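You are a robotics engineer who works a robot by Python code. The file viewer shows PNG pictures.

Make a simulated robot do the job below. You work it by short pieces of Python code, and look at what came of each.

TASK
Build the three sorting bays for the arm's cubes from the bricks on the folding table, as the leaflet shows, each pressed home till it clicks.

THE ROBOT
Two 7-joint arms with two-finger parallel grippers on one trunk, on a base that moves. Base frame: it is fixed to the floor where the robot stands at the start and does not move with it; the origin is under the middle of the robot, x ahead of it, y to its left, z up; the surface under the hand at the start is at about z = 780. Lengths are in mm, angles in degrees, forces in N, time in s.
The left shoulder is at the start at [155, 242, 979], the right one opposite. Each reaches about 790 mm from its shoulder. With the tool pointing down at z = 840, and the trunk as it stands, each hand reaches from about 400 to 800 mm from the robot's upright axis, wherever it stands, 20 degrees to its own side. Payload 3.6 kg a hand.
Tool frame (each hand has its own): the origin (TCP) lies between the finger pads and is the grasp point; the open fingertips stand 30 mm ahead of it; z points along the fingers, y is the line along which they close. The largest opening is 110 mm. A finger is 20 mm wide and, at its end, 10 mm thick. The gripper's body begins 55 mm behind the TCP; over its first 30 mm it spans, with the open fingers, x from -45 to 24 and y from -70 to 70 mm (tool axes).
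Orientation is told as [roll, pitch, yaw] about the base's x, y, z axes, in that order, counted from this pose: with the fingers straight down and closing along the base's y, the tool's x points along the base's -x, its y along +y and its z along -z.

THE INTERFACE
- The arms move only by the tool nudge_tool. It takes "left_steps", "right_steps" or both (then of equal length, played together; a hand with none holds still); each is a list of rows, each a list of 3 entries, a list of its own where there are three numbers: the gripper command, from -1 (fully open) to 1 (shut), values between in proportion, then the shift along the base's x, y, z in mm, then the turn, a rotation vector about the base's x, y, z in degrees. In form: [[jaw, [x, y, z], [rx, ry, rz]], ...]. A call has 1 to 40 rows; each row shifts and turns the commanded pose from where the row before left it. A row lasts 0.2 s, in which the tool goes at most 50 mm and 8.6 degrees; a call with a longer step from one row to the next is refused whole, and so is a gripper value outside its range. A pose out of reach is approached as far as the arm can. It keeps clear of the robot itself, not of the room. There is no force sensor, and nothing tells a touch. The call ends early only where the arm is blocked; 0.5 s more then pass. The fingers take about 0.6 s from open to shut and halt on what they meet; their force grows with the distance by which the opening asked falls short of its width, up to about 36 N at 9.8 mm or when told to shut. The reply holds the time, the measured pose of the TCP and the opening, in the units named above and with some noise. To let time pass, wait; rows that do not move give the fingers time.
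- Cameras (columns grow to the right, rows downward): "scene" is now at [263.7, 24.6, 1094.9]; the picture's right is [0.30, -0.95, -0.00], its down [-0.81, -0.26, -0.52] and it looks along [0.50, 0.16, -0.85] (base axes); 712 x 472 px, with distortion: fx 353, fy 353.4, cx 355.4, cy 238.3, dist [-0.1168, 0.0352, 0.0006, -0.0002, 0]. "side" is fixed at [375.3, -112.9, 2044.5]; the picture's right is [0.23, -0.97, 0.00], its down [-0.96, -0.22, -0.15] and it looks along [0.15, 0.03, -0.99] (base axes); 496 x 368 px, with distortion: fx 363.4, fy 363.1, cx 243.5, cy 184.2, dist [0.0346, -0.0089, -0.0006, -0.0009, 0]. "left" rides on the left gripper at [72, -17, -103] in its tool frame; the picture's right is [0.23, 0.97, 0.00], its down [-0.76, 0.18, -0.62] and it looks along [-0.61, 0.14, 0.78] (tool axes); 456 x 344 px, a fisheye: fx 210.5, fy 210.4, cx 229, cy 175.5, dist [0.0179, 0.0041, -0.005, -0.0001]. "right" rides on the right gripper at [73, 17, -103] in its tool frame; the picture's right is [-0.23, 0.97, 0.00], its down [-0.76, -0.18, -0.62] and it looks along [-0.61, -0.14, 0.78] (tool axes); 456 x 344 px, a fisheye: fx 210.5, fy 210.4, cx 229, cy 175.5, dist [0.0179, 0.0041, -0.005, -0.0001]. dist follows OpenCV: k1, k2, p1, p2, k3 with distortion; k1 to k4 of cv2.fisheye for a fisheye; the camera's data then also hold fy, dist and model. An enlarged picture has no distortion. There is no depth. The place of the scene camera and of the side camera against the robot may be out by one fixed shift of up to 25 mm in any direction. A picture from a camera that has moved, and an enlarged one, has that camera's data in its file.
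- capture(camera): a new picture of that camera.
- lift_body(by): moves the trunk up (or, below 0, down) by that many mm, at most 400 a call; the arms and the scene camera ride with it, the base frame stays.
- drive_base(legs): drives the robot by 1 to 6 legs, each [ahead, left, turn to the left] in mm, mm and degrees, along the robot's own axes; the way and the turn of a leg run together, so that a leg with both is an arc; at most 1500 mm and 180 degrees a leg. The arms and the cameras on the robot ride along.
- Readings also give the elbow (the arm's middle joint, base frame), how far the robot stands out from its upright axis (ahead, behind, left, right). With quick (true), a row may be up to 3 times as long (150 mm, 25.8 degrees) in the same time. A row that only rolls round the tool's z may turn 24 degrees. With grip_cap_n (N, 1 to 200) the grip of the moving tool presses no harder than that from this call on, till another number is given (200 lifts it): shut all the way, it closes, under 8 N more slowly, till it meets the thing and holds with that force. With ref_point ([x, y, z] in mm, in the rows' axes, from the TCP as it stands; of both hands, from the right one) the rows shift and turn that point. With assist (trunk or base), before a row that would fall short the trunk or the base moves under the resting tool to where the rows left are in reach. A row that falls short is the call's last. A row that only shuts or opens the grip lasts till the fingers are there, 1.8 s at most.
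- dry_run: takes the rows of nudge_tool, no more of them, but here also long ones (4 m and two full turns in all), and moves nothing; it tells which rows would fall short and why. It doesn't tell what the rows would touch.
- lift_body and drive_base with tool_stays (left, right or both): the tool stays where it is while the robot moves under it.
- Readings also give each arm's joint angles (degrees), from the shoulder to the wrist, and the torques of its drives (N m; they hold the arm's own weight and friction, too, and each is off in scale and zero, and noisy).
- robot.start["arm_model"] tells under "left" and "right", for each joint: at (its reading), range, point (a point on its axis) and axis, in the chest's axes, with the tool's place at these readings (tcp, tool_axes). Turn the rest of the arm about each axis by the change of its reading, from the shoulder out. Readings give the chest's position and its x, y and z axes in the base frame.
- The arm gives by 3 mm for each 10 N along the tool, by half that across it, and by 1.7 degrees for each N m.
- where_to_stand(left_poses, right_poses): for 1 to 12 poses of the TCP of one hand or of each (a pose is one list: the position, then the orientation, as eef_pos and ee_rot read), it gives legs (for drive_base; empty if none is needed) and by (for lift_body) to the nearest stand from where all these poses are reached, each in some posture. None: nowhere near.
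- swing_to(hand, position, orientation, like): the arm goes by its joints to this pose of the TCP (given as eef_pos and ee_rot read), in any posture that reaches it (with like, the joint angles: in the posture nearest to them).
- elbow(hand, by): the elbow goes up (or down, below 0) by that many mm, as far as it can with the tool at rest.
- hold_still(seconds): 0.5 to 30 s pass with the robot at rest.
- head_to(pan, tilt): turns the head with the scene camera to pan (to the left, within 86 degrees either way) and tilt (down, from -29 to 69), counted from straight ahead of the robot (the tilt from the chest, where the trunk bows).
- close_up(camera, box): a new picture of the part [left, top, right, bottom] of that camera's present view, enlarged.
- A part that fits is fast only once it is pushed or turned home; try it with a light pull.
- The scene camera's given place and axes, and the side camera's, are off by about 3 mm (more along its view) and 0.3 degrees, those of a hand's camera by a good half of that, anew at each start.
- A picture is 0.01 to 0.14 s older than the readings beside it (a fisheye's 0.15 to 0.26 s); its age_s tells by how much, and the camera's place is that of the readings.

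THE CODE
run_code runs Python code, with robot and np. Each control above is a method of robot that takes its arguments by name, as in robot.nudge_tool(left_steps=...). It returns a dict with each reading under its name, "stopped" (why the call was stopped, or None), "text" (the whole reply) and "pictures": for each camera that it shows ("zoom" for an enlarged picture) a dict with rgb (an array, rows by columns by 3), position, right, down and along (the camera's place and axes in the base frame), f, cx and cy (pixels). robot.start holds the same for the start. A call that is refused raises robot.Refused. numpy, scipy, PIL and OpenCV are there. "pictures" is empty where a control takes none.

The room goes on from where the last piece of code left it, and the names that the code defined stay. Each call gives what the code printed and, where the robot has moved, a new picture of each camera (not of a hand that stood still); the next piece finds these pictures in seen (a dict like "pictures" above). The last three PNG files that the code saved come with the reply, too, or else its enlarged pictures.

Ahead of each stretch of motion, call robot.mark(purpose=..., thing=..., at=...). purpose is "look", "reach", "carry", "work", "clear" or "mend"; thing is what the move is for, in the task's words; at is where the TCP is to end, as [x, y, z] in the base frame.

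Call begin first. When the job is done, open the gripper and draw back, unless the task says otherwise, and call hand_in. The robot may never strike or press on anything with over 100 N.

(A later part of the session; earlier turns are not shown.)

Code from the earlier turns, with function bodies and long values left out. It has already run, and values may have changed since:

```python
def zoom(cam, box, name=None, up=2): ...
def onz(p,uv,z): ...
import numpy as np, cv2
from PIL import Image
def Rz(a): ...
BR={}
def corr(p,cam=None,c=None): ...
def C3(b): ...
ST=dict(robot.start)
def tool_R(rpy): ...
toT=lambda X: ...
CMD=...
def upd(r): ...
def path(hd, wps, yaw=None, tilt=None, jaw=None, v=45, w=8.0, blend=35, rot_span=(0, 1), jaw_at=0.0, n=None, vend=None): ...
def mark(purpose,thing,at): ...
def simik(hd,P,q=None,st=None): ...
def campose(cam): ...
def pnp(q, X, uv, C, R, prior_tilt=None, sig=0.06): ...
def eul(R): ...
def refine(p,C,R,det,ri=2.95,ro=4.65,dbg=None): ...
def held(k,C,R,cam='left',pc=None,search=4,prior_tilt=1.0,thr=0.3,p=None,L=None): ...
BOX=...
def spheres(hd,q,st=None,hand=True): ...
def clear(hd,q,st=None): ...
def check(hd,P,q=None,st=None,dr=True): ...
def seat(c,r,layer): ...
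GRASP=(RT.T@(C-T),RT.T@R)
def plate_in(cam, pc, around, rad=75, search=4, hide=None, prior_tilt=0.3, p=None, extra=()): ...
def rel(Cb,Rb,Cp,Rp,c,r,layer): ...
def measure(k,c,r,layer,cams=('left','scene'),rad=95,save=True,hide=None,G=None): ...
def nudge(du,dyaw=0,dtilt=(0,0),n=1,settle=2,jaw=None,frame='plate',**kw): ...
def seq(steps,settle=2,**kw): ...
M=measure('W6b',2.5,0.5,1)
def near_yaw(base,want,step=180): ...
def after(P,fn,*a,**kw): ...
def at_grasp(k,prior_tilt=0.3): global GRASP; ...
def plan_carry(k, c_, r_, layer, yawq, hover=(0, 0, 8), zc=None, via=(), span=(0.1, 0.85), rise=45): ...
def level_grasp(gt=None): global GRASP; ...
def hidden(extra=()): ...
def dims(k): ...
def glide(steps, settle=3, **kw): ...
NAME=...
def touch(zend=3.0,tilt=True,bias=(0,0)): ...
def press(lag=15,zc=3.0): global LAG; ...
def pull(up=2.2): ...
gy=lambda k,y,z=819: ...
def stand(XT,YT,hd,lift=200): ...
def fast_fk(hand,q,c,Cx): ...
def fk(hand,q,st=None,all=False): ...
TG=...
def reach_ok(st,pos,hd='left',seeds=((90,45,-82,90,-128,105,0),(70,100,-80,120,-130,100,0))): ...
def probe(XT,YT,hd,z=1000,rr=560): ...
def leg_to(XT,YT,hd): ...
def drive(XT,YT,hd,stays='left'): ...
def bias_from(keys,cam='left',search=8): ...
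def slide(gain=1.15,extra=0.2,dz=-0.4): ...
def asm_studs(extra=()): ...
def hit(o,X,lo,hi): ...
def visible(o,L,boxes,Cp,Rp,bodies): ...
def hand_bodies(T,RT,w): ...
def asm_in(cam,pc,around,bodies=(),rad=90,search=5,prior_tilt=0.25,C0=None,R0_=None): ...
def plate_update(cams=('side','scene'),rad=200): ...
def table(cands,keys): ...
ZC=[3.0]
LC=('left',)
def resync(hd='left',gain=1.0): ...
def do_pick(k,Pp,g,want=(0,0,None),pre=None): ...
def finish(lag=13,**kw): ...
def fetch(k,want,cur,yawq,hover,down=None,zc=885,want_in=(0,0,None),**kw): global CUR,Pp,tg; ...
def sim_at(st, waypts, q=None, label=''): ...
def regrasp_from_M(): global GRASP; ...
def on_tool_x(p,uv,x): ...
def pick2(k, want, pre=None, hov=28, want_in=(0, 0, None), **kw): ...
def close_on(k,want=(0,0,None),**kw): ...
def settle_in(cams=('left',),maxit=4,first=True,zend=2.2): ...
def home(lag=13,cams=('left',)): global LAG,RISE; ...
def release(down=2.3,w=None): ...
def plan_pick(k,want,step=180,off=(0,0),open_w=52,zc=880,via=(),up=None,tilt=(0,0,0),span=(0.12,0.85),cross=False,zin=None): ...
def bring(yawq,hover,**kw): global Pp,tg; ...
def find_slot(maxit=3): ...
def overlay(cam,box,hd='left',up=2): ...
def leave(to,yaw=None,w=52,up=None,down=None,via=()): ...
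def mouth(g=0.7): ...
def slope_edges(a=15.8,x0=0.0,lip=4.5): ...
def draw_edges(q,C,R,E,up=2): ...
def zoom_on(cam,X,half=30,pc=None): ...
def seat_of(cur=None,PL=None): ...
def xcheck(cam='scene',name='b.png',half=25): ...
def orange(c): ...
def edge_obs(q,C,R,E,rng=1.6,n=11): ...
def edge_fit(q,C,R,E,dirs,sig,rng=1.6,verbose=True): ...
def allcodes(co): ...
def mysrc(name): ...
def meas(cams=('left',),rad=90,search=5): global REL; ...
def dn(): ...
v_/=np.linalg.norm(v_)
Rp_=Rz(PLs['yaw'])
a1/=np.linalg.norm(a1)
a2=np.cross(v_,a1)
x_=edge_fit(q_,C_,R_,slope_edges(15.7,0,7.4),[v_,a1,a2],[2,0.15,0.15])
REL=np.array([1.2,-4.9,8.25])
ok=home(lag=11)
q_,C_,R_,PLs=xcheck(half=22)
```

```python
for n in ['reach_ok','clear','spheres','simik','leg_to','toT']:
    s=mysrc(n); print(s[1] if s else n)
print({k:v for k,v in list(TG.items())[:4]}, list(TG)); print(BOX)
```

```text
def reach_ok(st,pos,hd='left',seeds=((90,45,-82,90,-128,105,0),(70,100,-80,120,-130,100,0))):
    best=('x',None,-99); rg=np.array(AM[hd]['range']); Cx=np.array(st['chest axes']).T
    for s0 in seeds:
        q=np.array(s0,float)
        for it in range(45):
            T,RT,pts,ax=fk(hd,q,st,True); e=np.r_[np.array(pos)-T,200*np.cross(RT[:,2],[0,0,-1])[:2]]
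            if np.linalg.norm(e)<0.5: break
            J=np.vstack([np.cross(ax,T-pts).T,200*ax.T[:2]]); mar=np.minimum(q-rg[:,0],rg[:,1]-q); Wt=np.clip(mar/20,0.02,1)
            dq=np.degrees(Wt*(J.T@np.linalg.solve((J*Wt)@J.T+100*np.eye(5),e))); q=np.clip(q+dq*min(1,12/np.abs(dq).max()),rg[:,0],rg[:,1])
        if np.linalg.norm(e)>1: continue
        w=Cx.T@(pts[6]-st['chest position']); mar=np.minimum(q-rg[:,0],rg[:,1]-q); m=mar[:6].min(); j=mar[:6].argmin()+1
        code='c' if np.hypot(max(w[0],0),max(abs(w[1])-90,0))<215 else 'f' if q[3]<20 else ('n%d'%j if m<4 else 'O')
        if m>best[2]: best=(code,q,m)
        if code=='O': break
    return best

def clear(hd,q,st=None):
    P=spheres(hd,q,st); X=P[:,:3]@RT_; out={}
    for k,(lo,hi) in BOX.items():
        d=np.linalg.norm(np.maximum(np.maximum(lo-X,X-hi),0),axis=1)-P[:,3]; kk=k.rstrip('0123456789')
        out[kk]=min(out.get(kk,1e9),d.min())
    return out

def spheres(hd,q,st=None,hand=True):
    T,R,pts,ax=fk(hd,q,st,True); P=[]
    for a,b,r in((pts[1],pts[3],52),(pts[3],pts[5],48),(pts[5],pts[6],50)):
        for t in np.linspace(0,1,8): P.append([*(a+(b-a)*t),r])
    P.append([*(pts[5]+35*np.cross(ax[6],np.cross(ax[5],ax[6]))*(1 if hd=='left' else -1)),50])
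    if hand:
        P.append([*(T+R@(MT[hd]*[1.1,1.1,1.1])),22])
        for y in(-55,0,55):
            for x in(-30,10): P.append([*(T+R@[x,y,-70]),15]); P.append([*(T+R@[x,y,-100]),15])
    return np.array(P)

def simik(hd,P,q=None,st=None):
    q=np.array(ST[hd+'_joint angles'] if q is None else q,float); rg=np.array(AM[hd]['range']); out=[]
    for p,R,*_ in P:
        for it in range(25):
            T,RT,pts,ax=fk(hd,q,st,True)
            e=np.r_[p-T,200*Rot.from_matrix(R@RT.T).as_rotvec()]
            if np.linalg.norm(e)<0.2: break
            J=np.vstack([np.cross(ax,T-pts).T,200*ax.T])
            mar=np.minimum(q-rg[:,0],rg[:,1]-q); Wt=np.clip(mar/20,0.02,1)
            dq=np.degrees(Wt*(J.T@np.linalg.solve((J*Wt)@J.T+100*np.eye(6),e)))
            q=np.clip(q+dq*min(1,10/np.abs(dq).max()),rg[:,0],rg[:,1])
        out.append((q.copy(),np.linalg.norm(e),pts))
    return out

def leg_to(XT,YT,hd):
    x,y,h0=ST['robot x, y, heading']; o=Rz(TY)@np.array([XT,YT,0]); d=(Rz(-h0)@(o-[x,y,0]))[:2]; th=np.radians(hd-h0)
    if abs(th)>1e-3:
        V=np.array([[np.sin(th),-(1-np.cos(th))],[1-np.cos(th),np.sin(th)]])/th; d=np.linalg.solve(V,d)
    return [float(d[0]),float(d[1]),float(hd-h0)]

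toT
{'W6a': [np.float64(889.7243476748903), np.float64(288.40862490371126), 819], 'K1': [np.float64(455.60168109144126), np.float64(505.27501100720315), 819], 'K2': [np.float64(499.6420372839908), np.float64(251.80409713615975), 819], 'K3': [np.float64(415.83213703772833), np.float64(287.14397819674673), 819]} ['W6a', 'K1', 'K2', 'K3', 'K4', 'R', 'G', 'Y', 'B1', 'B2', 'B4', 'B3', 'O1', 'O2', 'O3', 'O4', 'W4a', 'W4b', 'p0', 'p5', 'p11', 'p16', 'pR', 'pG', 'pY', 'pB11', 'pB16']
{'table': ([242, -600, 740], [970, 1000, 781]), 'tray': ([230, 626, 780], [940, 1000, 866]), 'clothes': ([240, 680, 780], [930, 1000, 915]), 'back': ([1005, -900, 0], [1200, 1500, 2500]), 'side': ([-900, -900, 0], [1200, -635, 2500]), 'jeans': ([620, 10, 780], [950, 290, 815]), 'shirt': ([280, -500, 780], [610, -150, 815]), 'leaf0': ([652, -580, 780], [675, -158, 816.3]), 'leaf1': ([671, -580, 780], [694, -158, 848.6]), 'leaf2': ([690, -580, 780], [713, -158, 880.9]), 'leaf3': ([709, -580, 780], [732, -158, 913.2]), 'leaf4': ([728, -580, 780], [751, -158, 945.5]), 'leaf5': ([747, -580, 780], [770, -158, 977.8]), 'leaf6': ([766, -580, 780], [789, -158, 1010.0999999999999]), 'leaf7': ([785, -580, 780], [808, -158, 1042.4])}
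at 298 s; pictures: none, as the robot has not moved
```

```python
TG['s16']=list(seat(16.5,4.5,2)+[0,0,15]); TG['w11']=list(seat(11.5,0.5,3)+[0,0,15]); TG['w5']=list(seat(5.5,0.5,3)+[0,0,15])
for k in ('O1','W4a','W4b'): TG[k]=list(C3(BR[k])+[0,0,15])
keys=['O1','s16','W4a','w11','w5','W4b']
print({k:toT(TG[k]).round().tolist() for k in keys})
c_=[(200,hd,XT,YT) for hd,XT in ((-8,15),(-20,90),(-30,140),(-42,145),(-52,145),(-60,145),(-70,145),(-80,145),(-90,145)) for YT in (0,70,140,220,300,400,480)]
table(c_,keys)
```

```text
{'O1': [746.0, 572.0, 820.0], 's16': [617.0, 426.0, 845.0], 'W4a': [900.0, 533.0, 820.0], 'w11': [536.0, 488.0, 864.0], 'w5': [440.0, 486.0, 864.0], 'W4b': [911.0, -206.0, 820.0]}
                   O1   s16  W4a  w11  w5   W4b 
200   -8   15    0 x    37   x    39   41   x   
200   -8   15   70 x    35   x    36   36   x   
200   -8   15  140 x    33   x    34   32   x   
200   -8   15  220 x    32   x    31   28   x   
200   -8   15  300 x    31   x    30   26   x   
200   -8   15  400 x    17   x    29   25   x   
200   -8   15  480 x    x    x    29   26   x   
200  -20   90    0 x    45   x    46   28   x   
200  -20   90   70 x    39   x    35   18   x   
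200  -20   90  140 23   35   x    28   10   x   
200  -20   90  220 40   31   x    24   4    x   
200  -20   90  300 37   29   x    23   4    x   
200  -20   90  400 34   28   x    25   11   x   
200  -20   90  480 33   28   x    25   20   x   
200  -30  140    0 x    40   x    29   14   x   
200  -30  140   70 48   32   x    23   10   x   
200  -30  140  140 56   26   x    14   x    x   
200  -30  140  220 48   24   x    7    x    x   
200  -30  140  300 41   25   x    5    x    x   
200  -30  140  400 35   25   x    10   x    x   
200  -30  140  480 32   26   x    18   6    x   
200  -42  145    0 f    28   x    11   n2   x   
200  -42  145   70 38   28   x    13   n2   x   
200  -42  145  140 46   20   x    12   n4   x   
200  -42  145  220 52   15   f    n4   x    x   
200  -42  145  300 50   15   34   x    x    x   
200  -42  145  400 42   21   37   n4   x    x   
200  -42  145  480 36   25   28   7    x    x   
200  -52  145    0 x    13   x    n2   n2   x   
200  -52  145   70 12   17   x    n2   n2   x   
200  -52  145  140 27   19   x    4    n2   x   
200  -52  145  220 37   12   31   n4   x    x   
200  -52  145  300 44   10   46   x    x    x   
200  -52  145  400 40   13   51   x    x    x   
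200  -52  145  480 40   21   45   n4   x    x   
200  -60  145    0 x    n2   x    n2   x    x   
200  -60  145   70 10   6    x    n2   n2   x   
200  -60  145  140 19   12   x    n2   n2   x   
200  -60  145  220 26   12   34   n2   x    x   
200  -60  145  300 33   8    50   x    x    x   
200  -60  145  400 38   9    58   x    x    x   
200  -60  145  480 36   15   54   x    x    x   
200  -70  145    0 x    n2   x    x    x    f   
200  -70  145   70 14   n2   x    n2   x    x   
200  -70  145  140 13   n2   x    n2   x    x   
200  -70  145  220 14   8    n3   n2   x    x   
200  -70  145  300 19   7    21   x    x    x   
200  -70  145  400 28   5    42   x    x    x   
200  -70  145  480 34   9    54   x    x    x   
200  -80  145    0 x    x    x    x    x    40  
200  -80  145   70 x    n2   x    x    x    x   
200  -80  145  140 6    n2   x    x    x    x   
200  -80  145  220 n2   n2   x    x    x    x   
200  -80  145  300 5    6    7    n2   x    x   
200  -80  145  400 14   4    20   x    x    x   
200  -80  145  480 23   5    33   x    x    x   
200  -90  145    0 x    x    x    x    x    47  
200  -90  145   70 x    x    x    x    x    30  
200  -90  145  140 x    x    x    x    x    x   
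200  -90  145  220 n2   n2   x    x    x    x   
200  -90  145  300 n2   n2   9    x    x    x   
200  -90  145  400 n2   6    14   x    x    x   
200  -90  145  480 9    5    18   x    x    x
at 298 s; pictures: none, as the robot has not moved
```

```python
def up_(k,z): return np.array([TG[k][0],TG[k][1],z])
wait=np.array([690,390,915.])
q0=sim_at(ST,[(CMD['left']['pos'],82.6),(CMD['left']['pos']+[0,0,60],82.6),(np.array([625,370,915.]),110)],label='lift')
def sim_drive(st0,st1,pos,yaw,q,n=12,lab='drive'):
    a=np.array(st0,float); b=np.array(st1,float); mx=0
    for t in np.linspace(0,1,n):
        s=stand(*(a+(b-a)*t)); o=simik('left',[(np.array(pos),tool_R([0,0,yaw]))],q,s)[-1]; q=o[0]; mx=max(mx,o[1])
    print(lab,'q',q.round().astype(int).tolist(),'err',round(mx,1)); return q
for X1 in ((145,220,-52),(145,240,-48),(145,260,-45),(145,290,-42)):
    print(X1); st=stand(*X1)
    q1=sim_drive((13,30,-7),X1,[625,370,915.],110,q0)
    q2=sim_at(st,[(np.array([625,370,915.]),110),(up_('O1',905),163.4),(np.array(TG['O1']),163.4)],q1,'O1')
    q3=sim_at(st,[(np.array(TG['O1']),163.4),(up_('O1',900),163.4),(up_('s16',900),263),(np.array(TG['s16']),263)],q2,'s16')
    for y in (293.5,203.5,113.5):
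        q4=sim_at(st,[(np.array(TG['s16']),263),(up_('s16',895),263),(up_('W4a',885),y),(np.array(TG['W4a']),y)],q3,f'W4a {y}')
```

```text
lift 6 rows; end q [102, 51, -114, 70, -105, 85, -71] maxerr 0.0 elb [362, 456, 1190] clear {} 
(145, 220, -52)
drive q [105, 140, -112, 144, -138, 100, -43] err 1.4
O1 10 rows; end q [132, 123, -131, 87, -135, 92, -20] maxerr 0.0 elb [554, 549, 1081] clear {'tray': 8, 'clothes': 34} 
s16 18 rows; end q [137, 140, -137, 131, -163, 117, 97] maxerr 0.0 elb [482, 551, 1025] clear {'tray': 35, 'clothes': 34} 
W4a 293.5 12 rows; end q [91, 70, -147, 34, -50, 68, 93] maxerr 35.4 elb [710, 375, 1142] clear {'tray': 45, 'clothes': 69, 'back': 27} 
W4a 203.5 12 rows; end q [91, 70, -147, 34, -50, 68, 3] maxerr 0.2 elb [710, 375, 1142] clear {'tray': 32, 'clothes': 73, 'back': 25} 
W4a 113.5 23 rows; end q [91, 70, -147, 34, -50, 68, -87] maxerr 0.2 elb [710, 376, 1142] clear {'tray': 30, 'clothes': 77, 'back': 25} 
(145, 240, -48)
drive q [107, 128, -115, 144, -139, 101, -33] err 9.0
O1 10 rows; end q [131, 113, -139, 90, -128, 85, -9] maxerr 0.0 elb [574, 579, 1105] clear {'tray': 8, 'clothes': 34} 
s16 18 rows; end q [140, 126, -147, 131, -156, 110, 112] maxerr 0.2 elb [526, 583, 1050] clear {'tray': 35, 'clothes': 34} 
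W4a 293.5 12 rows; end q [93, 64, -147, 35, -53, 68, 98] maxerr 0.2 elb [710, 396, 1144] clear {'tray': 45, 'clothes': 69, 'back': 27} 
W4a 203.5 12 rows; end q [94, 64, -147, 35, -53, 68, 8] maxerr 0.2 elb [710, 396, 1144] clear {'tray': 32, 'clothes': 73, 'back': 25} 
W4a 113.5 23 rows; end q [93, 64, -145, 35, -55, 68, -81] maxerr 0.2 elb [710, 397, 1144] clear {'tray': 30, 'clothes': 75, 'back': 25} 
(145, 260, -45)
drive q [109, 116, -118, 144, -139, 100, -24] err 10.4
O1 10 rows; end q [124, 102, -142, 91, -117, 75, 1] maxerr 0.1 elb [601, 597, 1141] clear {'tray': 8, 'clothes': 34} 
s16 18 rows; end q [126, 101, -147, 130, -139, 84, 140] maxerr 0.1 elb [604, 594, 1140] clear {'tray': 35, 'clothes': 34} 
W4a 293.5 12 rows; end q [94, 58, -146, 35, -55, 68, 102] maxerr 0.2 elb [710, 412, 1144] clear {'tray': 45, 'clothes': 69, 'back': 27} 
W4a 203.5 12 rows; end q [94, 58, -146, 35, -55, 68, 12] maxerr 0.2 elb [710, 412, 1143] clear {'tray': 32, 'clothes': 73, 'back': 25} 
W4a 113.5 23 rows; end q [93, 59, -142, 35, -59, 68, -77] maxerr 0.2 elb [710, 415, 1142] clear {'tray': 30, 'clothes': 77, 'back': 25} 
(145, 290, -42)
drive q [109, 101, -120, 144, -137, 97, -12] err 6.2
O1 10 rows; end q [111, 90, -135, 93, -110, 67, 11] maxerr 0.0 elb [630, 612, 1166] clear {'tray': 8, 'clothes': 34} 
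s16 18 rows; end q [114, 83, -139, 129, -132, 74, 154] maxerr 0.0 elb [653, 586, 1175] clear {'tray': 35, 'clothes': 34} 
W4a 293.5 12 rows; end q [90, 54, -128, 35, -73, 72, 108] maxerr 0.2 elb [708, 443, 1132] clear {'tray': 45, 'clothes': 69, 'back': 27} 
W4a 203.5 12 rows; end q [90, 54, -129, 35, -72, 72, 18] maxerr 0.2 elb [708, 443, 1133] clear {'tray': 32, 'clothes': 73, 'back': 25} 
W4a 113.5 23 rows; end q [90, 54, -130, 35, -71, 72, -72] maxerr 0.2 elb [709, 442, 1134] clear {'tray': 30, 'clothes': 77, 'back': 25}
at 298 s; pictures: none, as the robot has not moved
```

```python
def fish_ray(T,yaw,uv):
    RT=tool_R([0,0,yaw]); pos=np.array(T)+RT@np.array([72,-17,-103.])
    Rc=np.array([[0.23,0.97,0],[-0.76,0.18,-0.62],[-0.61,0.14,0.78]])
    xy=np.array([(uv[0]-229)/210.5,(uv[1]-175.5)/210.4]); thd=np.linalg.norm(xy); th=thd
    for i in range(10): th=thd/(1+0.0179*th**2+0.0041*th**4-0.005*th**6-0.0001*th**8)
    d=np.r_[xy/thd*np.sin(th),np.cos(th)]; return pos,RT@(Rc.T@d)
for nm,uv in (('disc',(375,205)),('rod end',(332,188)),('cable',(450,157)),('base',(370,100))):
    o,d=fish_ray((344.5,305.3,819.2),111.7,uv); X=o+d*(0-o[2])/d[2]; print(nm,X.round(),toT(X).round())
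p_=zoom('left',[330,110,456,290],'a.png',up=2)
p_=zoom('scene',[0,180,260,420],'b.png',up=2)
p_=zoom('side',[0,170,200,368],'c.png',up=2)
```

```text
disc [-1121.   447.     0.] [-1174.   281.     0.]
rod end [-632.  559.    0.] [-705.  463.    0.]
cable [-1382.  -326.     0.] [-1321.  -521.     0.]
base [-340.   35.    0.] [-341.  -14.    0.]
at 298 s; pictures: a.png, b.png, c.png
```

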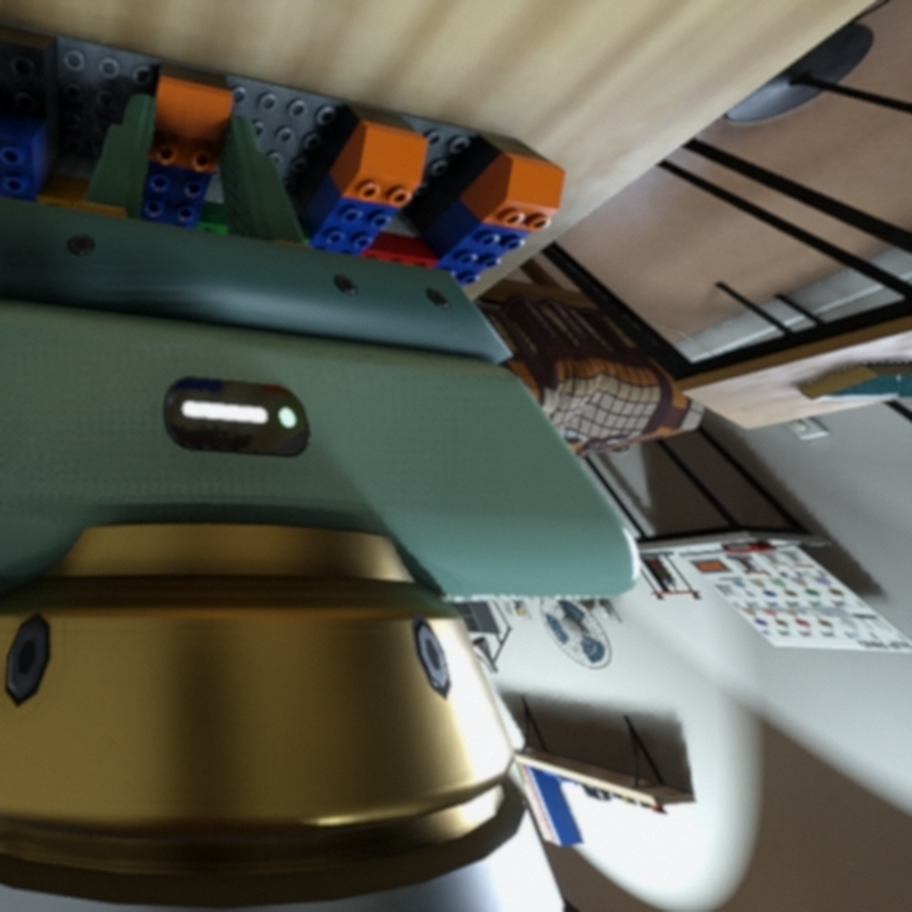

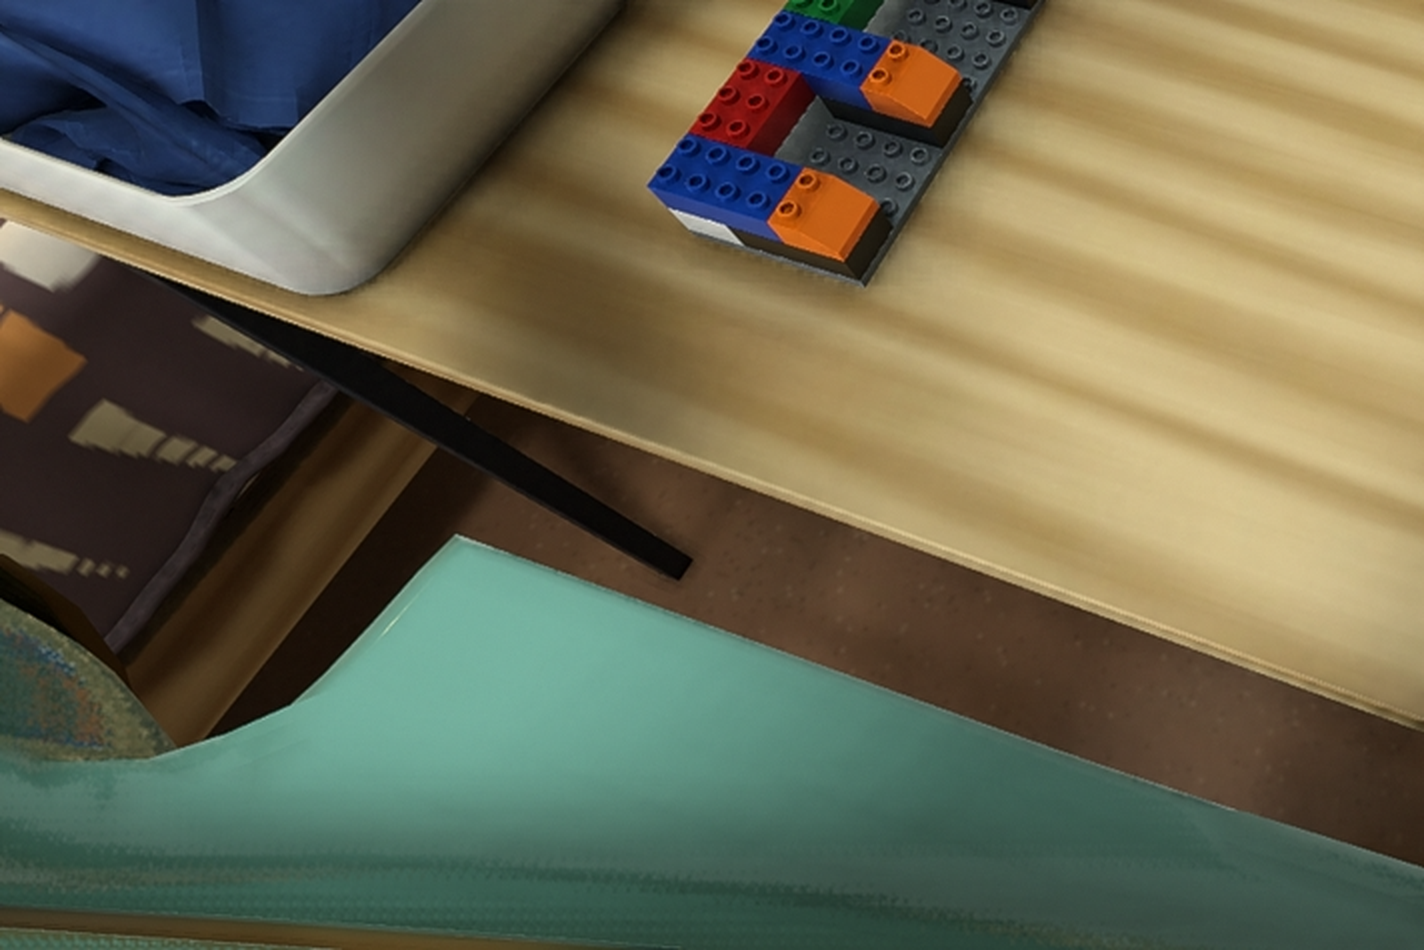

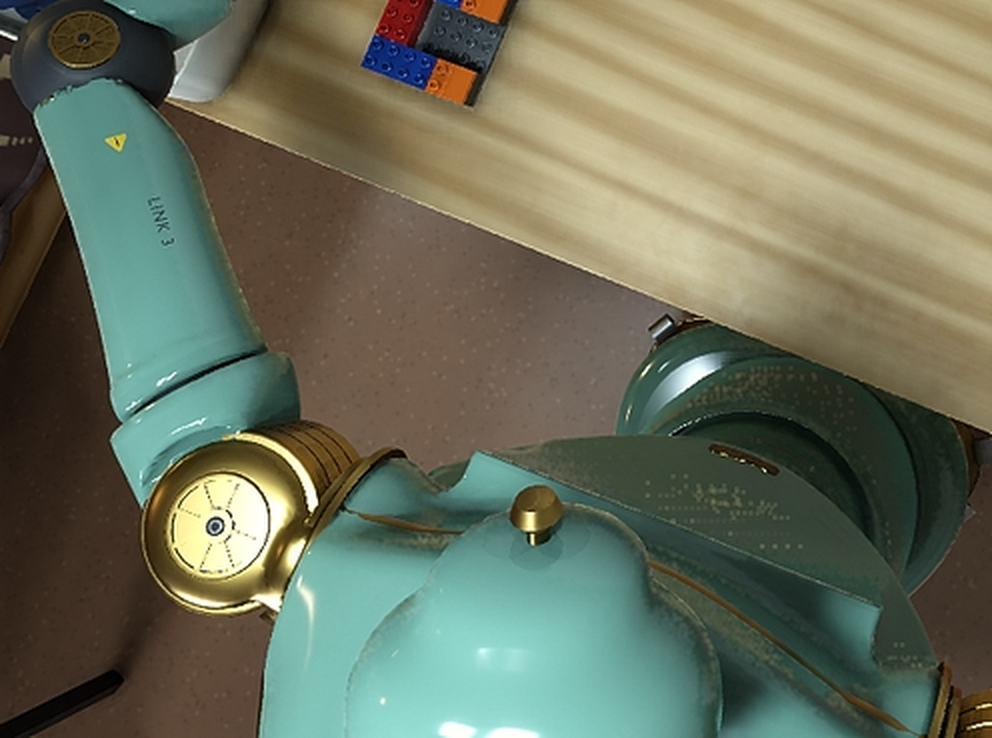

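```python
ps=corr(zoom('side',[0,170,200,368]),'side'); print('desk leg',toT(onz(ps,np.array([115,682.])/2,0)).round())
pz=corr(zoom('scene',[0,180,260,420]),'scene'); print('table leg',toT(onz(pz,np.array([683,568.])/2,0)).round())
o,d=fish_ray((344.5,305.3,819.2),111.7,(332,188)); print(toT(o+d*(-o[2]/d[2])).round())
pl_=corr(zoom('left',[330,110,456,290]),'left')
for nm,uv,z in (('desk top corner',(682,385),740),('desk top edge',(905,335),740),('desk top far',(735,425),740)):
    print(nm,toT(onz(pl_,np.array(uv)/2.,z)).round())
Image.fromarray(seen['side']['rgb']).save('a.png')
```

```text
desk leg [-613.  819.    0.]
table leg [273. 913.   0.]
[-705.  463.    0.]
desk top corner [-295.  707.  740.]
desk top edge [-388.  530.  740.]
desk top far [-579.  812.  740.]
at 298 s; pictures: a.png
```

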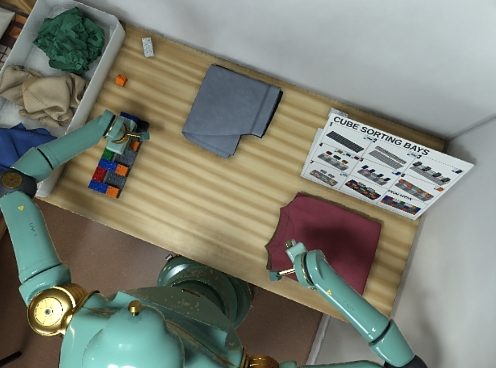

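```python
wait=np.array([680,400,915.])
q0=sim_at(ST,[(CMD['left']['pos'],82.6),(CMD['left']['pos']+[0,0,60],82.6),(wait,125)],label='lift')
for X1 in ((146,215,-52),(146,240,-48),(146,270,-44)):
    print(X1); st=stand(*X1)
    q1=sim_drive((13,30,-7),X1,wait,125,q0)
    q2=sim_at(st,[(wait,125),(up_('O1',905),163.4),(np.array(TG['O1']),163.4)],q1,'O1')
    q3=sim_at(st,[(np.array(TG['O1']),163.4),(up_('O1',900),163.4),(up_('s16',900),263),(np.array(TG['s16']),263)],q2,'s16')
    for y in (293.5,):
        q4=sim_at(st,[(np.array(TG['s16']),263),(up_('s16',895),263),(up_('W4a',885),y),(np.array(TG['W4a']),y)],q3,f'W4a {y}')
r=robot.where_to_stand(left_poses=[[*map(float,TG['O1']),0,0,163.4],[*map(float,TG['s16']),0,0,-97],[*map(float,TG['W4a']),0,0,-66.5]])
print(r['text'][:400])
Image.fromarray(seen['side']['rgb']).save('a.png')
```

```text
lift 8 rows; end q [97, 38, -112, 39, -99, 90, -76] maxerr 0.1 elb [398, 400, 1170] clear {} 
(146, 215, -52)
drive q [106, 138, -109, 131, -134, 101, -39] err 0.1
O1 8 rows; end q [129, 123, -131, 87, -132, 90, -19] maxerr 0.0 elb [555, 546, 1089] clear {'tray': 8, 'clothes': 34} 
s16 18 rows; end q [136, 140, -136, 131, -162, 116, 97] maxerr 0.0 elb [479, 548, 1028] clear {'tray': 35, 'clothes': 34} 
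W4a 293.5 12 rows; end q [91, 71, -147, 33, -49, 68, 92] maxerr 30.1 elb [710, 371, 1141] clear {'tray': 45, 'clothes': 69, 'back': 27} 
(146, 240, -48)
drive q [108, 127, -112, 133, -135, 101, -30] err 0.1
O1 8 rows; end q [128, 112, -138, 90, -126, 83, -8] maxerr 0.0 elb [578, 579, 1113] clear {'tray': 8, 'clothes': 34} 
s16 18 rows; end q [140, 126, -147, 131, -157, 110, 112] maxerr 0.2 elb [526, 583, 1049] clear {'tray': 35, 'clothes': 34} 
W4a 293.5 12 rows; end q [94, 64, -147, 36, -54, 67, 99] maxerr 0.2 elb [711, 398, 1145] clear {'tray': 45, 'clothes': 69, 'back': 27} 
(146, 270, -44)
drive q [110, 114, -116, 134, -134, 99, -19] err 0.1
O1 8 rows; end q [119, 97, -140, 92, -114, 71, 5] maxerr 0.0 elb [613, 602, 1154] clear {'tray': 8, 'clothes': 34} 
s16 18 rows; end q [124, 94, -147, 130, -136, 80, 146] maxerr 0.1 elb [625, 592, 1156] clear {'tray': 35, 'clothes': 34} 
W4a 293.5 12 rows; end q [95, 56, -146, 36, -56, 67, 104] maxerr 0.2 elb [712, 420, 1145] clear {'tray': 45, 'clothes': 69, 'back': 27} 
legs: [[150.0, 450.0, 0.0], [0.0, 0.0, -60.0]]
by: 0.0
at 298 s; pictures: scene, side, a.png
```

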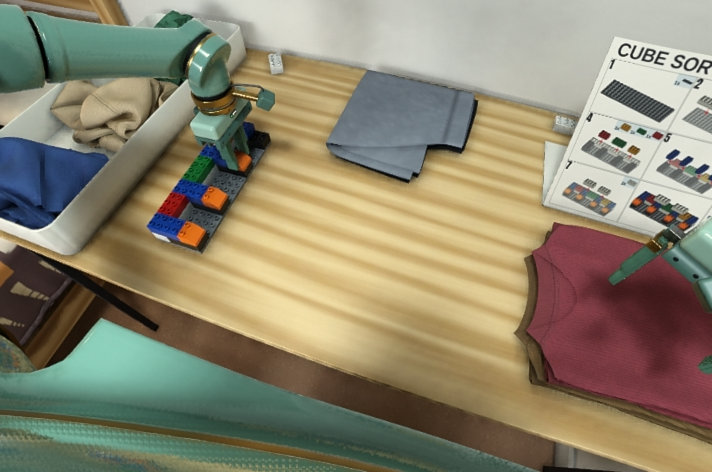

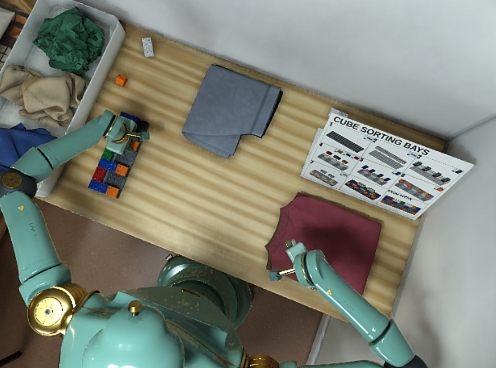

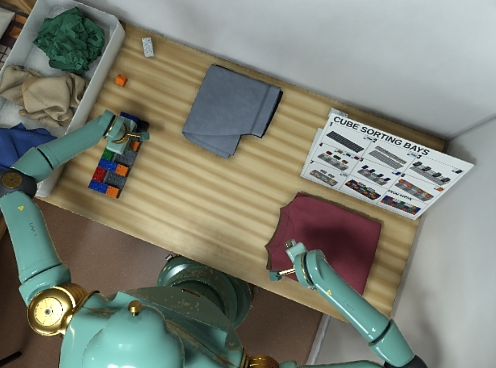

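```python
leave(wait,yaw=125,w=45,up=900)
plate_update(('scene','side'))
for cam in ('scene','side'): bias_from(['O1','W4a','W4b'],cam,search=4)
mark('reach',NAME['O1'],wait)
drive(146,262,-45)
for cam in ('left','side','scene'): bias_from(['O1','W4a'],cam,search=6)
Image.fromarray(campose('side')['rgb']).save('a.png')
```

```text
11 rows; end q [97, 38, -112, 39, -99, 90, -76] maxerr 0.1 elb [398, 400, 1170] clear {} 
t=301.0 left tcp [679.6 401.4 913.4] [  0.18  -0.15 125.01] err [-0.4  1.4 -1.6] [0.02 0.23 0.01] w 45.3 q [97, 39, -111, 39, -100, 90, -76] elb [396, 403, 1168]
scene plate [548.14 381.28 791.93] [548.32 381.44 791.68] [-0.01  0.02 -7.04] 85 0.09
side plate [547.88 381.53 791.72] [547.89 381.55 791.68] [-0.05  0.03 -7.03] 92 0.16
scene O1 vs map [-1.7 -1.4  1.7] [ 0.5 -0.   0. ] -0.12 2 0.0
scene W4a vs map [ 0.7  0.1 -0.2] [0.5 0.  0. ] -0.04 8 0.03
scene W4b vs map [ 0.6 -0.4 -0.4] [ 0.1 -0.1  0. ] -0.05 6 0.02
side O1 failed IndexError('index 0 is out of bounds for axis 0 with size 0')
side W4a vs map [ 0.1 -0.1  0.2] [ 0.2 -0.1 -0. ] -0.04 8 0.03
side W4b vs map [-0.5  0.2  1.3] [-0.  -0.1 -0. ] -0.06 4 0.01
leg [ 57.1 266.5 -38. ]
base [185.3, 244.1, -45.6] T [148. 268.   0.] chest [221.2, 206.2, 1188.8] out [411.0, 289.0, 600.0, 586.0]
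t=307.0 left tcp [683.6 397.3 912.5] [ -0.23   0.31 124.18] err [ 3.6 -2.7 -2.5] [-0.13 -0.37 -0.82] w 45.3 q [108, 116, -115, 134, -135, 97, -20] elb [539, 647, 1153]
left O1 vs map [-1.7 -1.3 -1.3] [-2.2 -2.   0. ] -0.17 2 0.0
left W4a failed TypeError("'NoneType' object is not subscriptable")
side O1 failed IndexError('index 0 is out of bounds for axis 0 with size 0')
side W4a vs map [ 0.1 -0.1  0.2] [ 0.2 -0.1 -0. ] -0.04 8 0.03
scene O1 failed IndexError('index 0 is out of bounds for axis 0 with size 0')
scene W4a vs map [ 2.2 -2.1 -0.3] [ 1.8 -2.2  0. ] -0.01 8 0.02
at 307 s; pictures: scene, right, left, side, a.png
```

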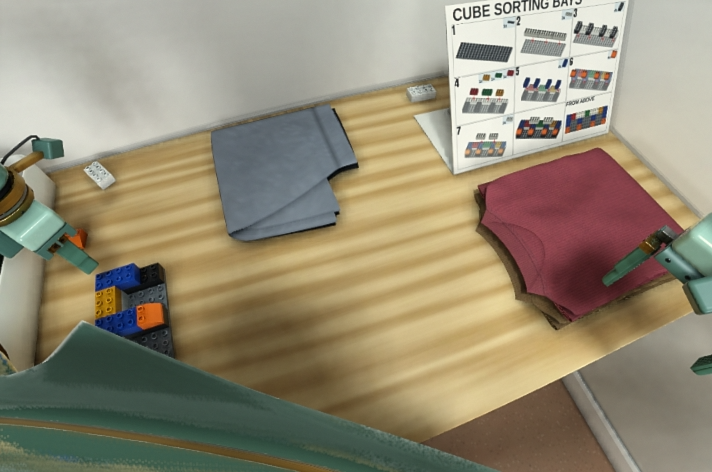

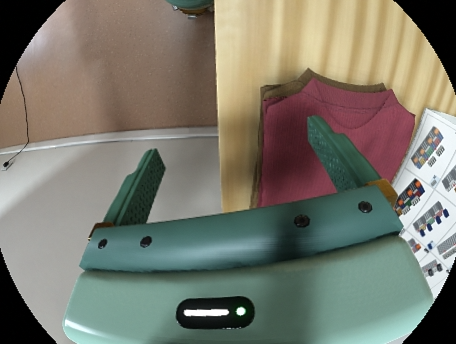

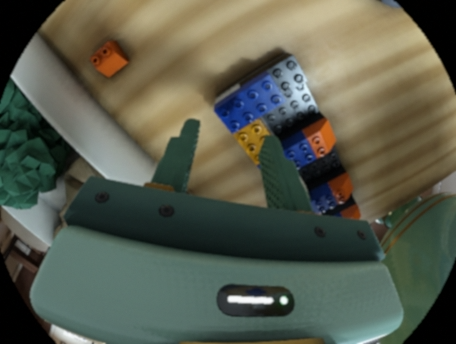

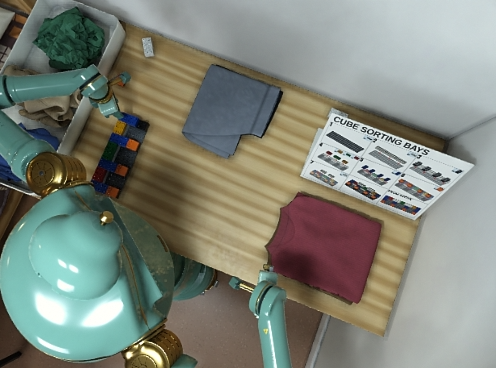

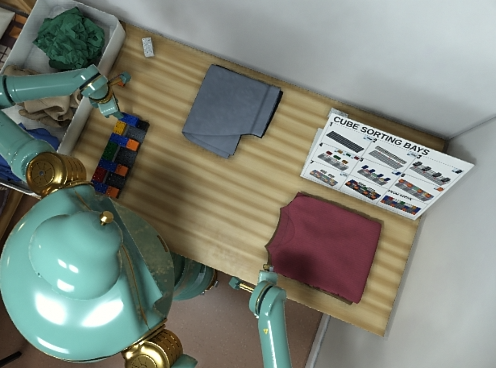

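```python
BR['O1']['x']-=1.5; BR['O1']['y']-=1.5
plate_update(('side',))
Pp,g=plan_pick('O1',163.4,zc=908,open_w=45,up=0,zin=16.3)
def _rest():
    return path('left',[[g[0],g[1],900],list(up_('s16',900)),TG['s16']],yaw=263,rot_span=(0.25,0.9))
Pc=after(Pp,_rest); print(len(Pp),len(Pc))
check('left',Pp+Pc)
def _w4(y):
    return path('left',[up_('s16',895),up_('W4a',885),TG['W4a']],yaw=y,rot_span=(0.12,0.85))
Pw=after(Pp+Pc,_w4,293.5)
PP=(Pp+Pc)[1::2]+[Pc[-1]]+Pw
check('left',PP)
Image.fromarray(seen['side']['rgb']).save('a.png')
```

```text
side plate [548.01 381.85 790.93] [547.9  381.56 791.68] [-0.03 -0.04 -7.06] 86 0.18
11 17
28 rows; end q [124, 99, -147, 130, -138, 82, 143] maxerr 0.1 elb [615, 593, 1149] clear {'tray': 9, 'clothes': 35} every row is in reach
26 rows; end q [94, 58, -146, 37, -55, 66, 104] maxerr 0.2 elb [714, 417, 1149] clear {'tray': 9, 'clothes': 35, 'back': 27} every row is in reach
at 307 s; pictures: scene, side, a.png
```

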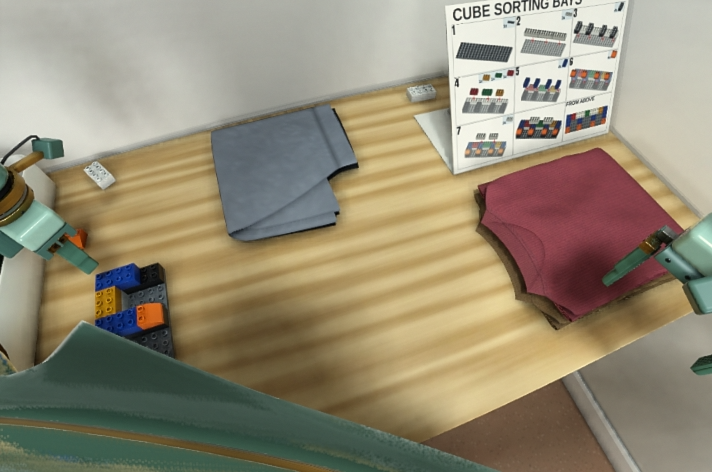

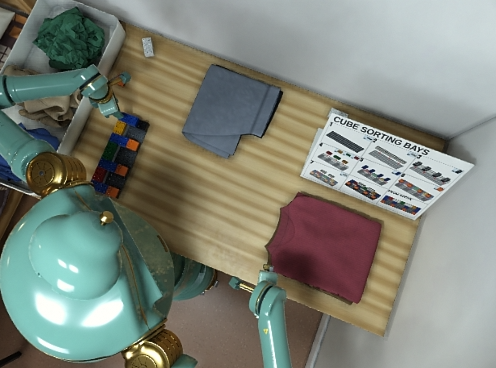

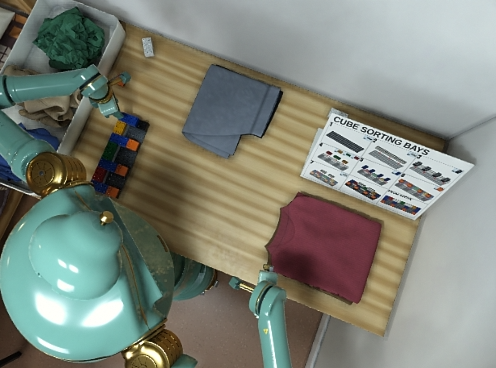

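```python
pick2('O1',163.4,zc=908,open_w=45,up=0,want_in=(0,0,16.3))
print(GRASP[0].round(2),ST['left_grip_width'],ST['left_joint torques'])
```

```text
11 rows; end q [119, 104, -133, 95, -121, 81, 1] maxerr 0.1 elb [597, 608, 1148] clear {'tray': 37, 'clothes': 35} 
t=309.3 left tcp [819.8 457.3 850.2] [ -0.19  -0.18 163.56] err [ 1.4 -0.4  1.2] [0.24 0.11 0.17] w 45.3 q [115, 103, -130, 95, -119, 79, 2] elb [599, 609, 1156]
O1 in tool [ 0.2   0.17 46.88] yaw diff -0.48 n 2 rms 0.0 vs map [ 1.4 -0.4 -1.3]
t=310.6 left tcp [819.7 457.9 818.7] [ -0.26  -0.08 163.54] err [1.2 0.3 0.4] [0.27 0.01 0.14] w 45.3 q [108, 98, -132, 92, -112, 68, 6] elb [614, 593, 1163]
O1 in tool [-0.54  0.53 16.21] yaw diff -0.48 n 2 rms 0.0 vs map [ 0.6 -0.  -2.1]
t=311.6 left tcp [819.9 457.7 818.8] [ -0.26  -0.1  163.54] err [1.4 0.1 0.5] [0.28 0.02 0.15] w 30.4 q [108, 98, -132, 92, -112, 68, 6] elb [618, 592, 1166]
O1 in tool [-0.28  0.19 16.59] yaw diff -0.24 n 2 rms 0.0 vs map [ 1.2  0.  -2.4]
[-0.28  0.19 16.59] 30.4 [4.11, -2.43, 5.63, -0.2, 0.05, 0.13, -0.06]
at 312 s; pictures: scene, left, side, a.png
```

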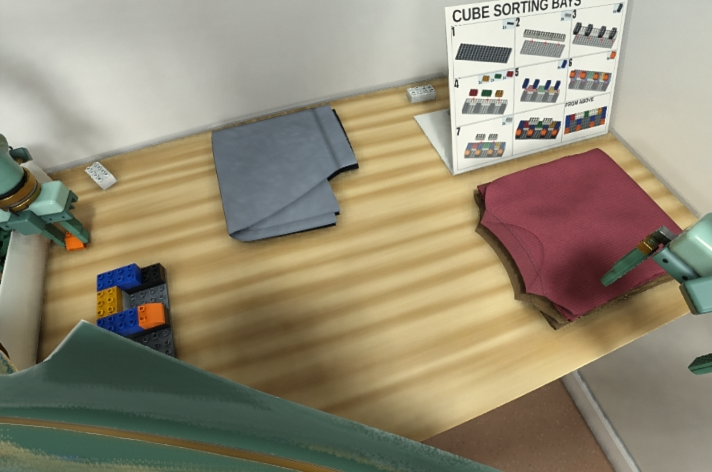

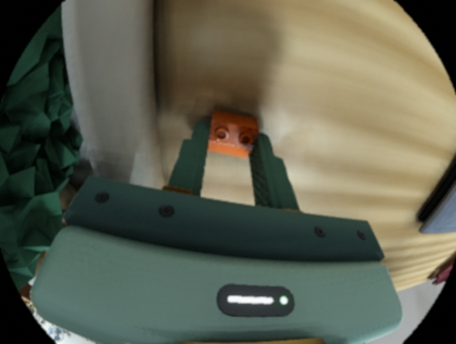

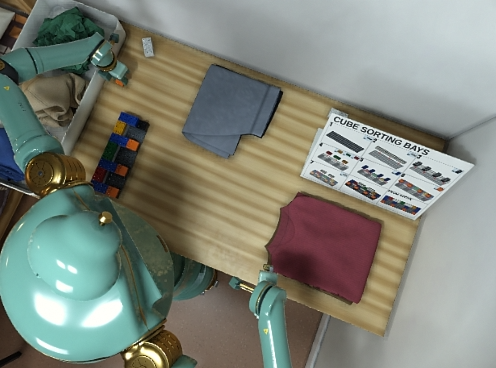

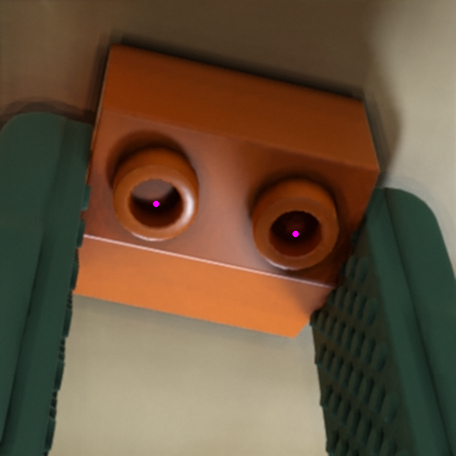

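```python
CUR=('O1',16.5,4.5,2); DT=0.6
bring(263,(0,-5,10),zc=895,span=(0.25,0.9))
print(eul(M['left'][3]))
q_,C_,R_,PLs=xcheck(half=28)
v_=corr(campose('left'),'left')['position']-M['left'][2]; v_/=np.linalg.norm(v_); Rp_=Rz(PLs['yaw'])
a1=np.cross(v_,[0,0,1]); a1/=np.linalg.norm(a1); a2=np.cross(v_,a1)
x_=edge_fit(q_,C_,R_,slope_edges(15.7,0,7.4),[v_,a1,a2],[2,0.15,0.15]); print((REL+Rp_.T@(x_@np.array([v_,a1,a2]))).round(2))
```

```text
20 rows; end q [121, 98, -143, 131, -137, 83, 143] maxerr 0.1 elb [618, 591, 1156] clear {'tray': 18, 'clothes': 35} 
t=315.7 left tcp [669.8 329.  854.9] [ -0.33  -0.11 -97.16] err [-0.5  0.1 -1.2] [ 0.    0.07 -0.34] w 30.4 q [107, 97, -131, 132, -136, 79, 146] elb [622, 587, 1170]
left: rel [-0.54 -3.85 10.63] ang [-0.11 -0.06 -0.07] | brick n=2 rms=0.00 sd=[0.08 0.35 0.65] in tool [-0.    0.1  16.15] | asm n=26 rms=0.11 [547.78 380.69 790.1 ] [ 0.1   0.12 -7.22]
REL [-0.54 -3.85 10.63] [-0.11 -0.06 -0.07]
  slope REL [-0.61 -3.55 11.14]
[ -0.06470867  -0.00772793 -97.29021919]
scene plate [549.65 379.25 791.42] [549.52 379.14 791.68] [-0.05 -0.06 -7.12] 29 0.07
edge fit [-0.24 -0.02  0.04] 42 {1: (4, 0.03), 4: (2, -0.16), 5: (5, -0.06), 6: (11, -0.12), 7: (11, 0.09), 11: (3, 0.14), 13: (3, 0.28), 14: (3, -0.03)}
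[-0.61 -3.63 10.91]
at 316 s; pictures: scene, left, side, a.png, b.png
```

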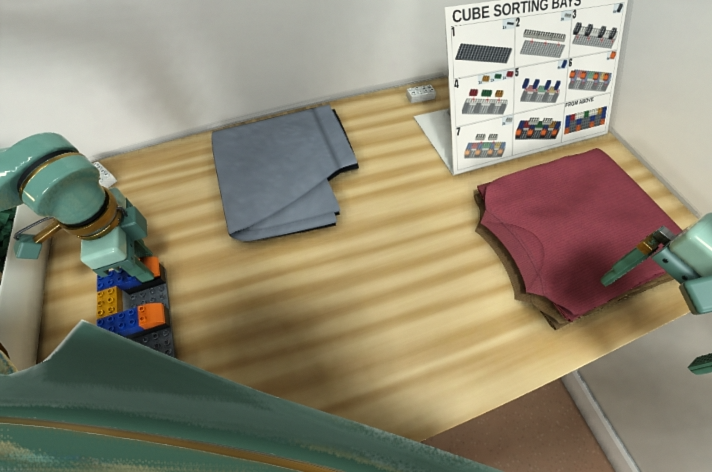

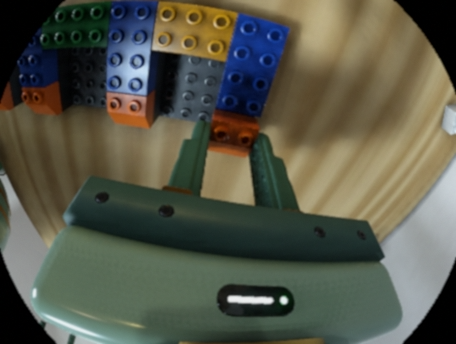

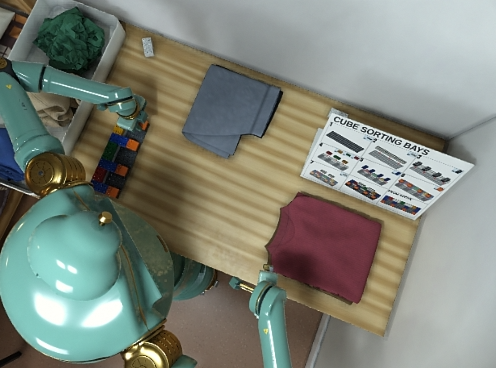

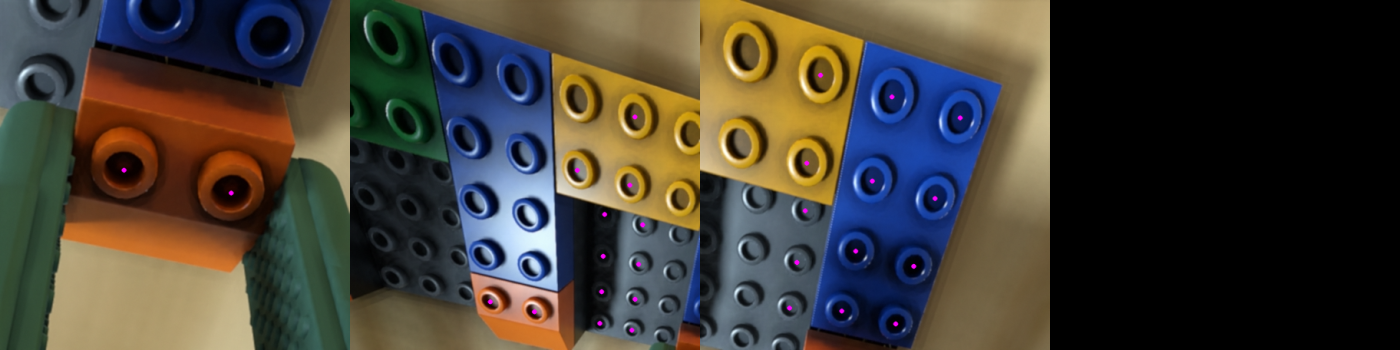

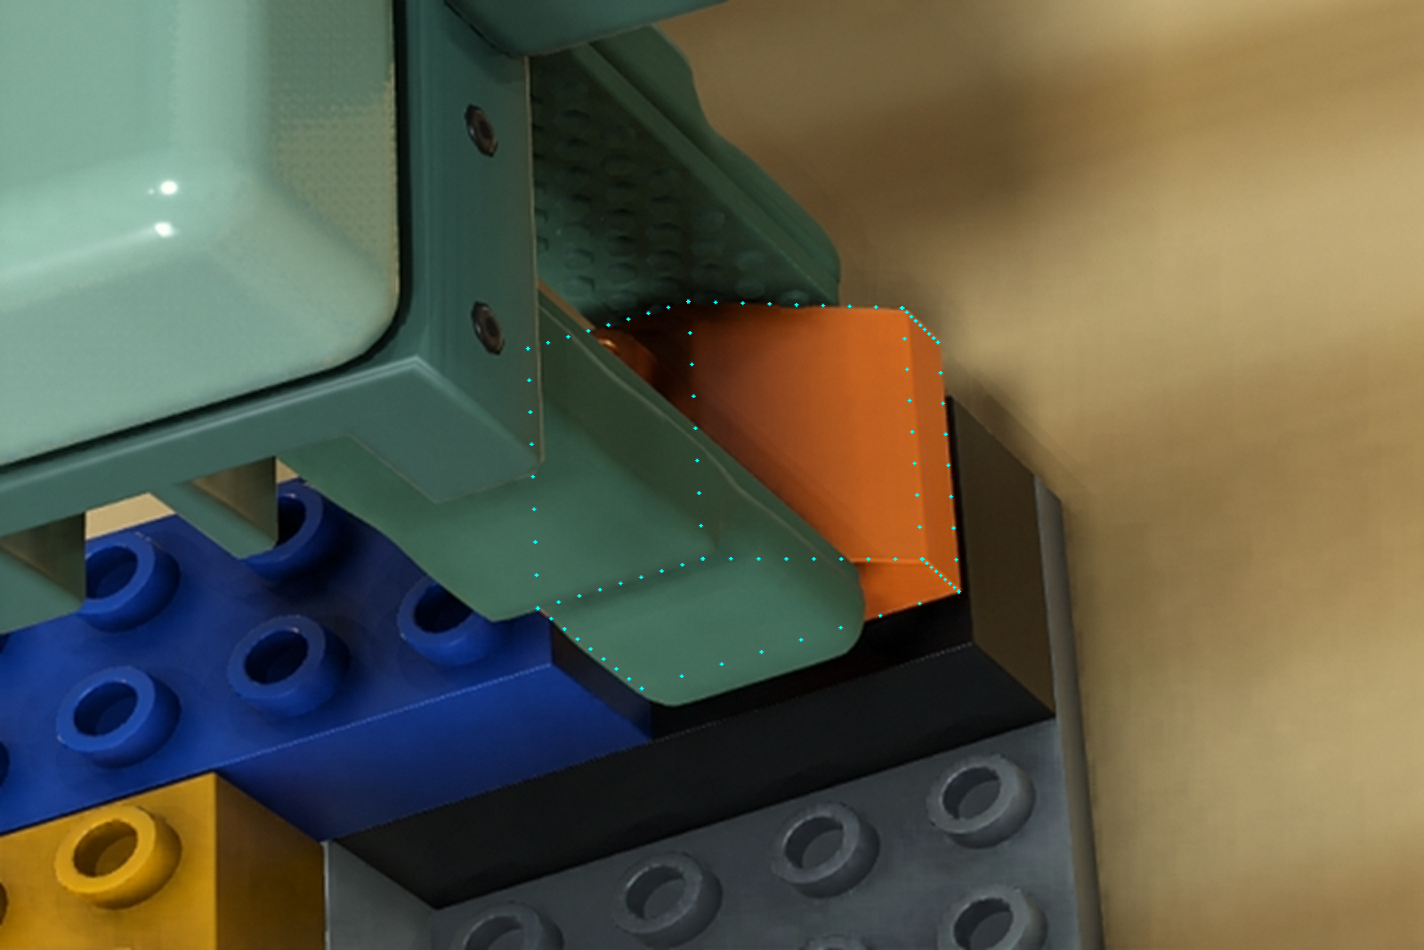

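```python
DT=0.4; REL=np.array([-0.6,-3.63,10.9])
touch(zend=2.4); ZC[0]=2.4; meas(LC)
ok=settle_in(LC,first=False,maxit=3); print(ok)
q_,C_,R_,PLs=xcheck(half=28)
```

```text
t=317.2 left tcp [671.8 331.7 848.6] [ -0.28  -0.11 -97.15] err [ 0.5 -0.7  0.9] [-0.13 -0.03 -0.4 ] w 30.4 q [103, 96, -129, 130, -136, 76, 147] elb [629, 586, 1172]
left: rel [ 0.11 -0.09  3.59] ang [-0.04 -0.04 -0.06] | brick n=2 rms=0.00 sd=[0.08 0.35 0.65] in tool [-0.02  0.1  16.18] | asm n=24 rms=0.12 [548.75 379.63 790.53] [ 0.02  0.06 -7.22]
REL [ 0.11 -0.09  3.59] [-0.04 -0.04 -0.06]
  slope REL [0.06 0.12 3.93]
True
scene plate [549.54 379.24 791.44] [549.43 379.14 791.68] [-0.06 -0.07 -7.13] 29 0.07
at 317 s; pictures: scene, left, side, a.png, b.png
```

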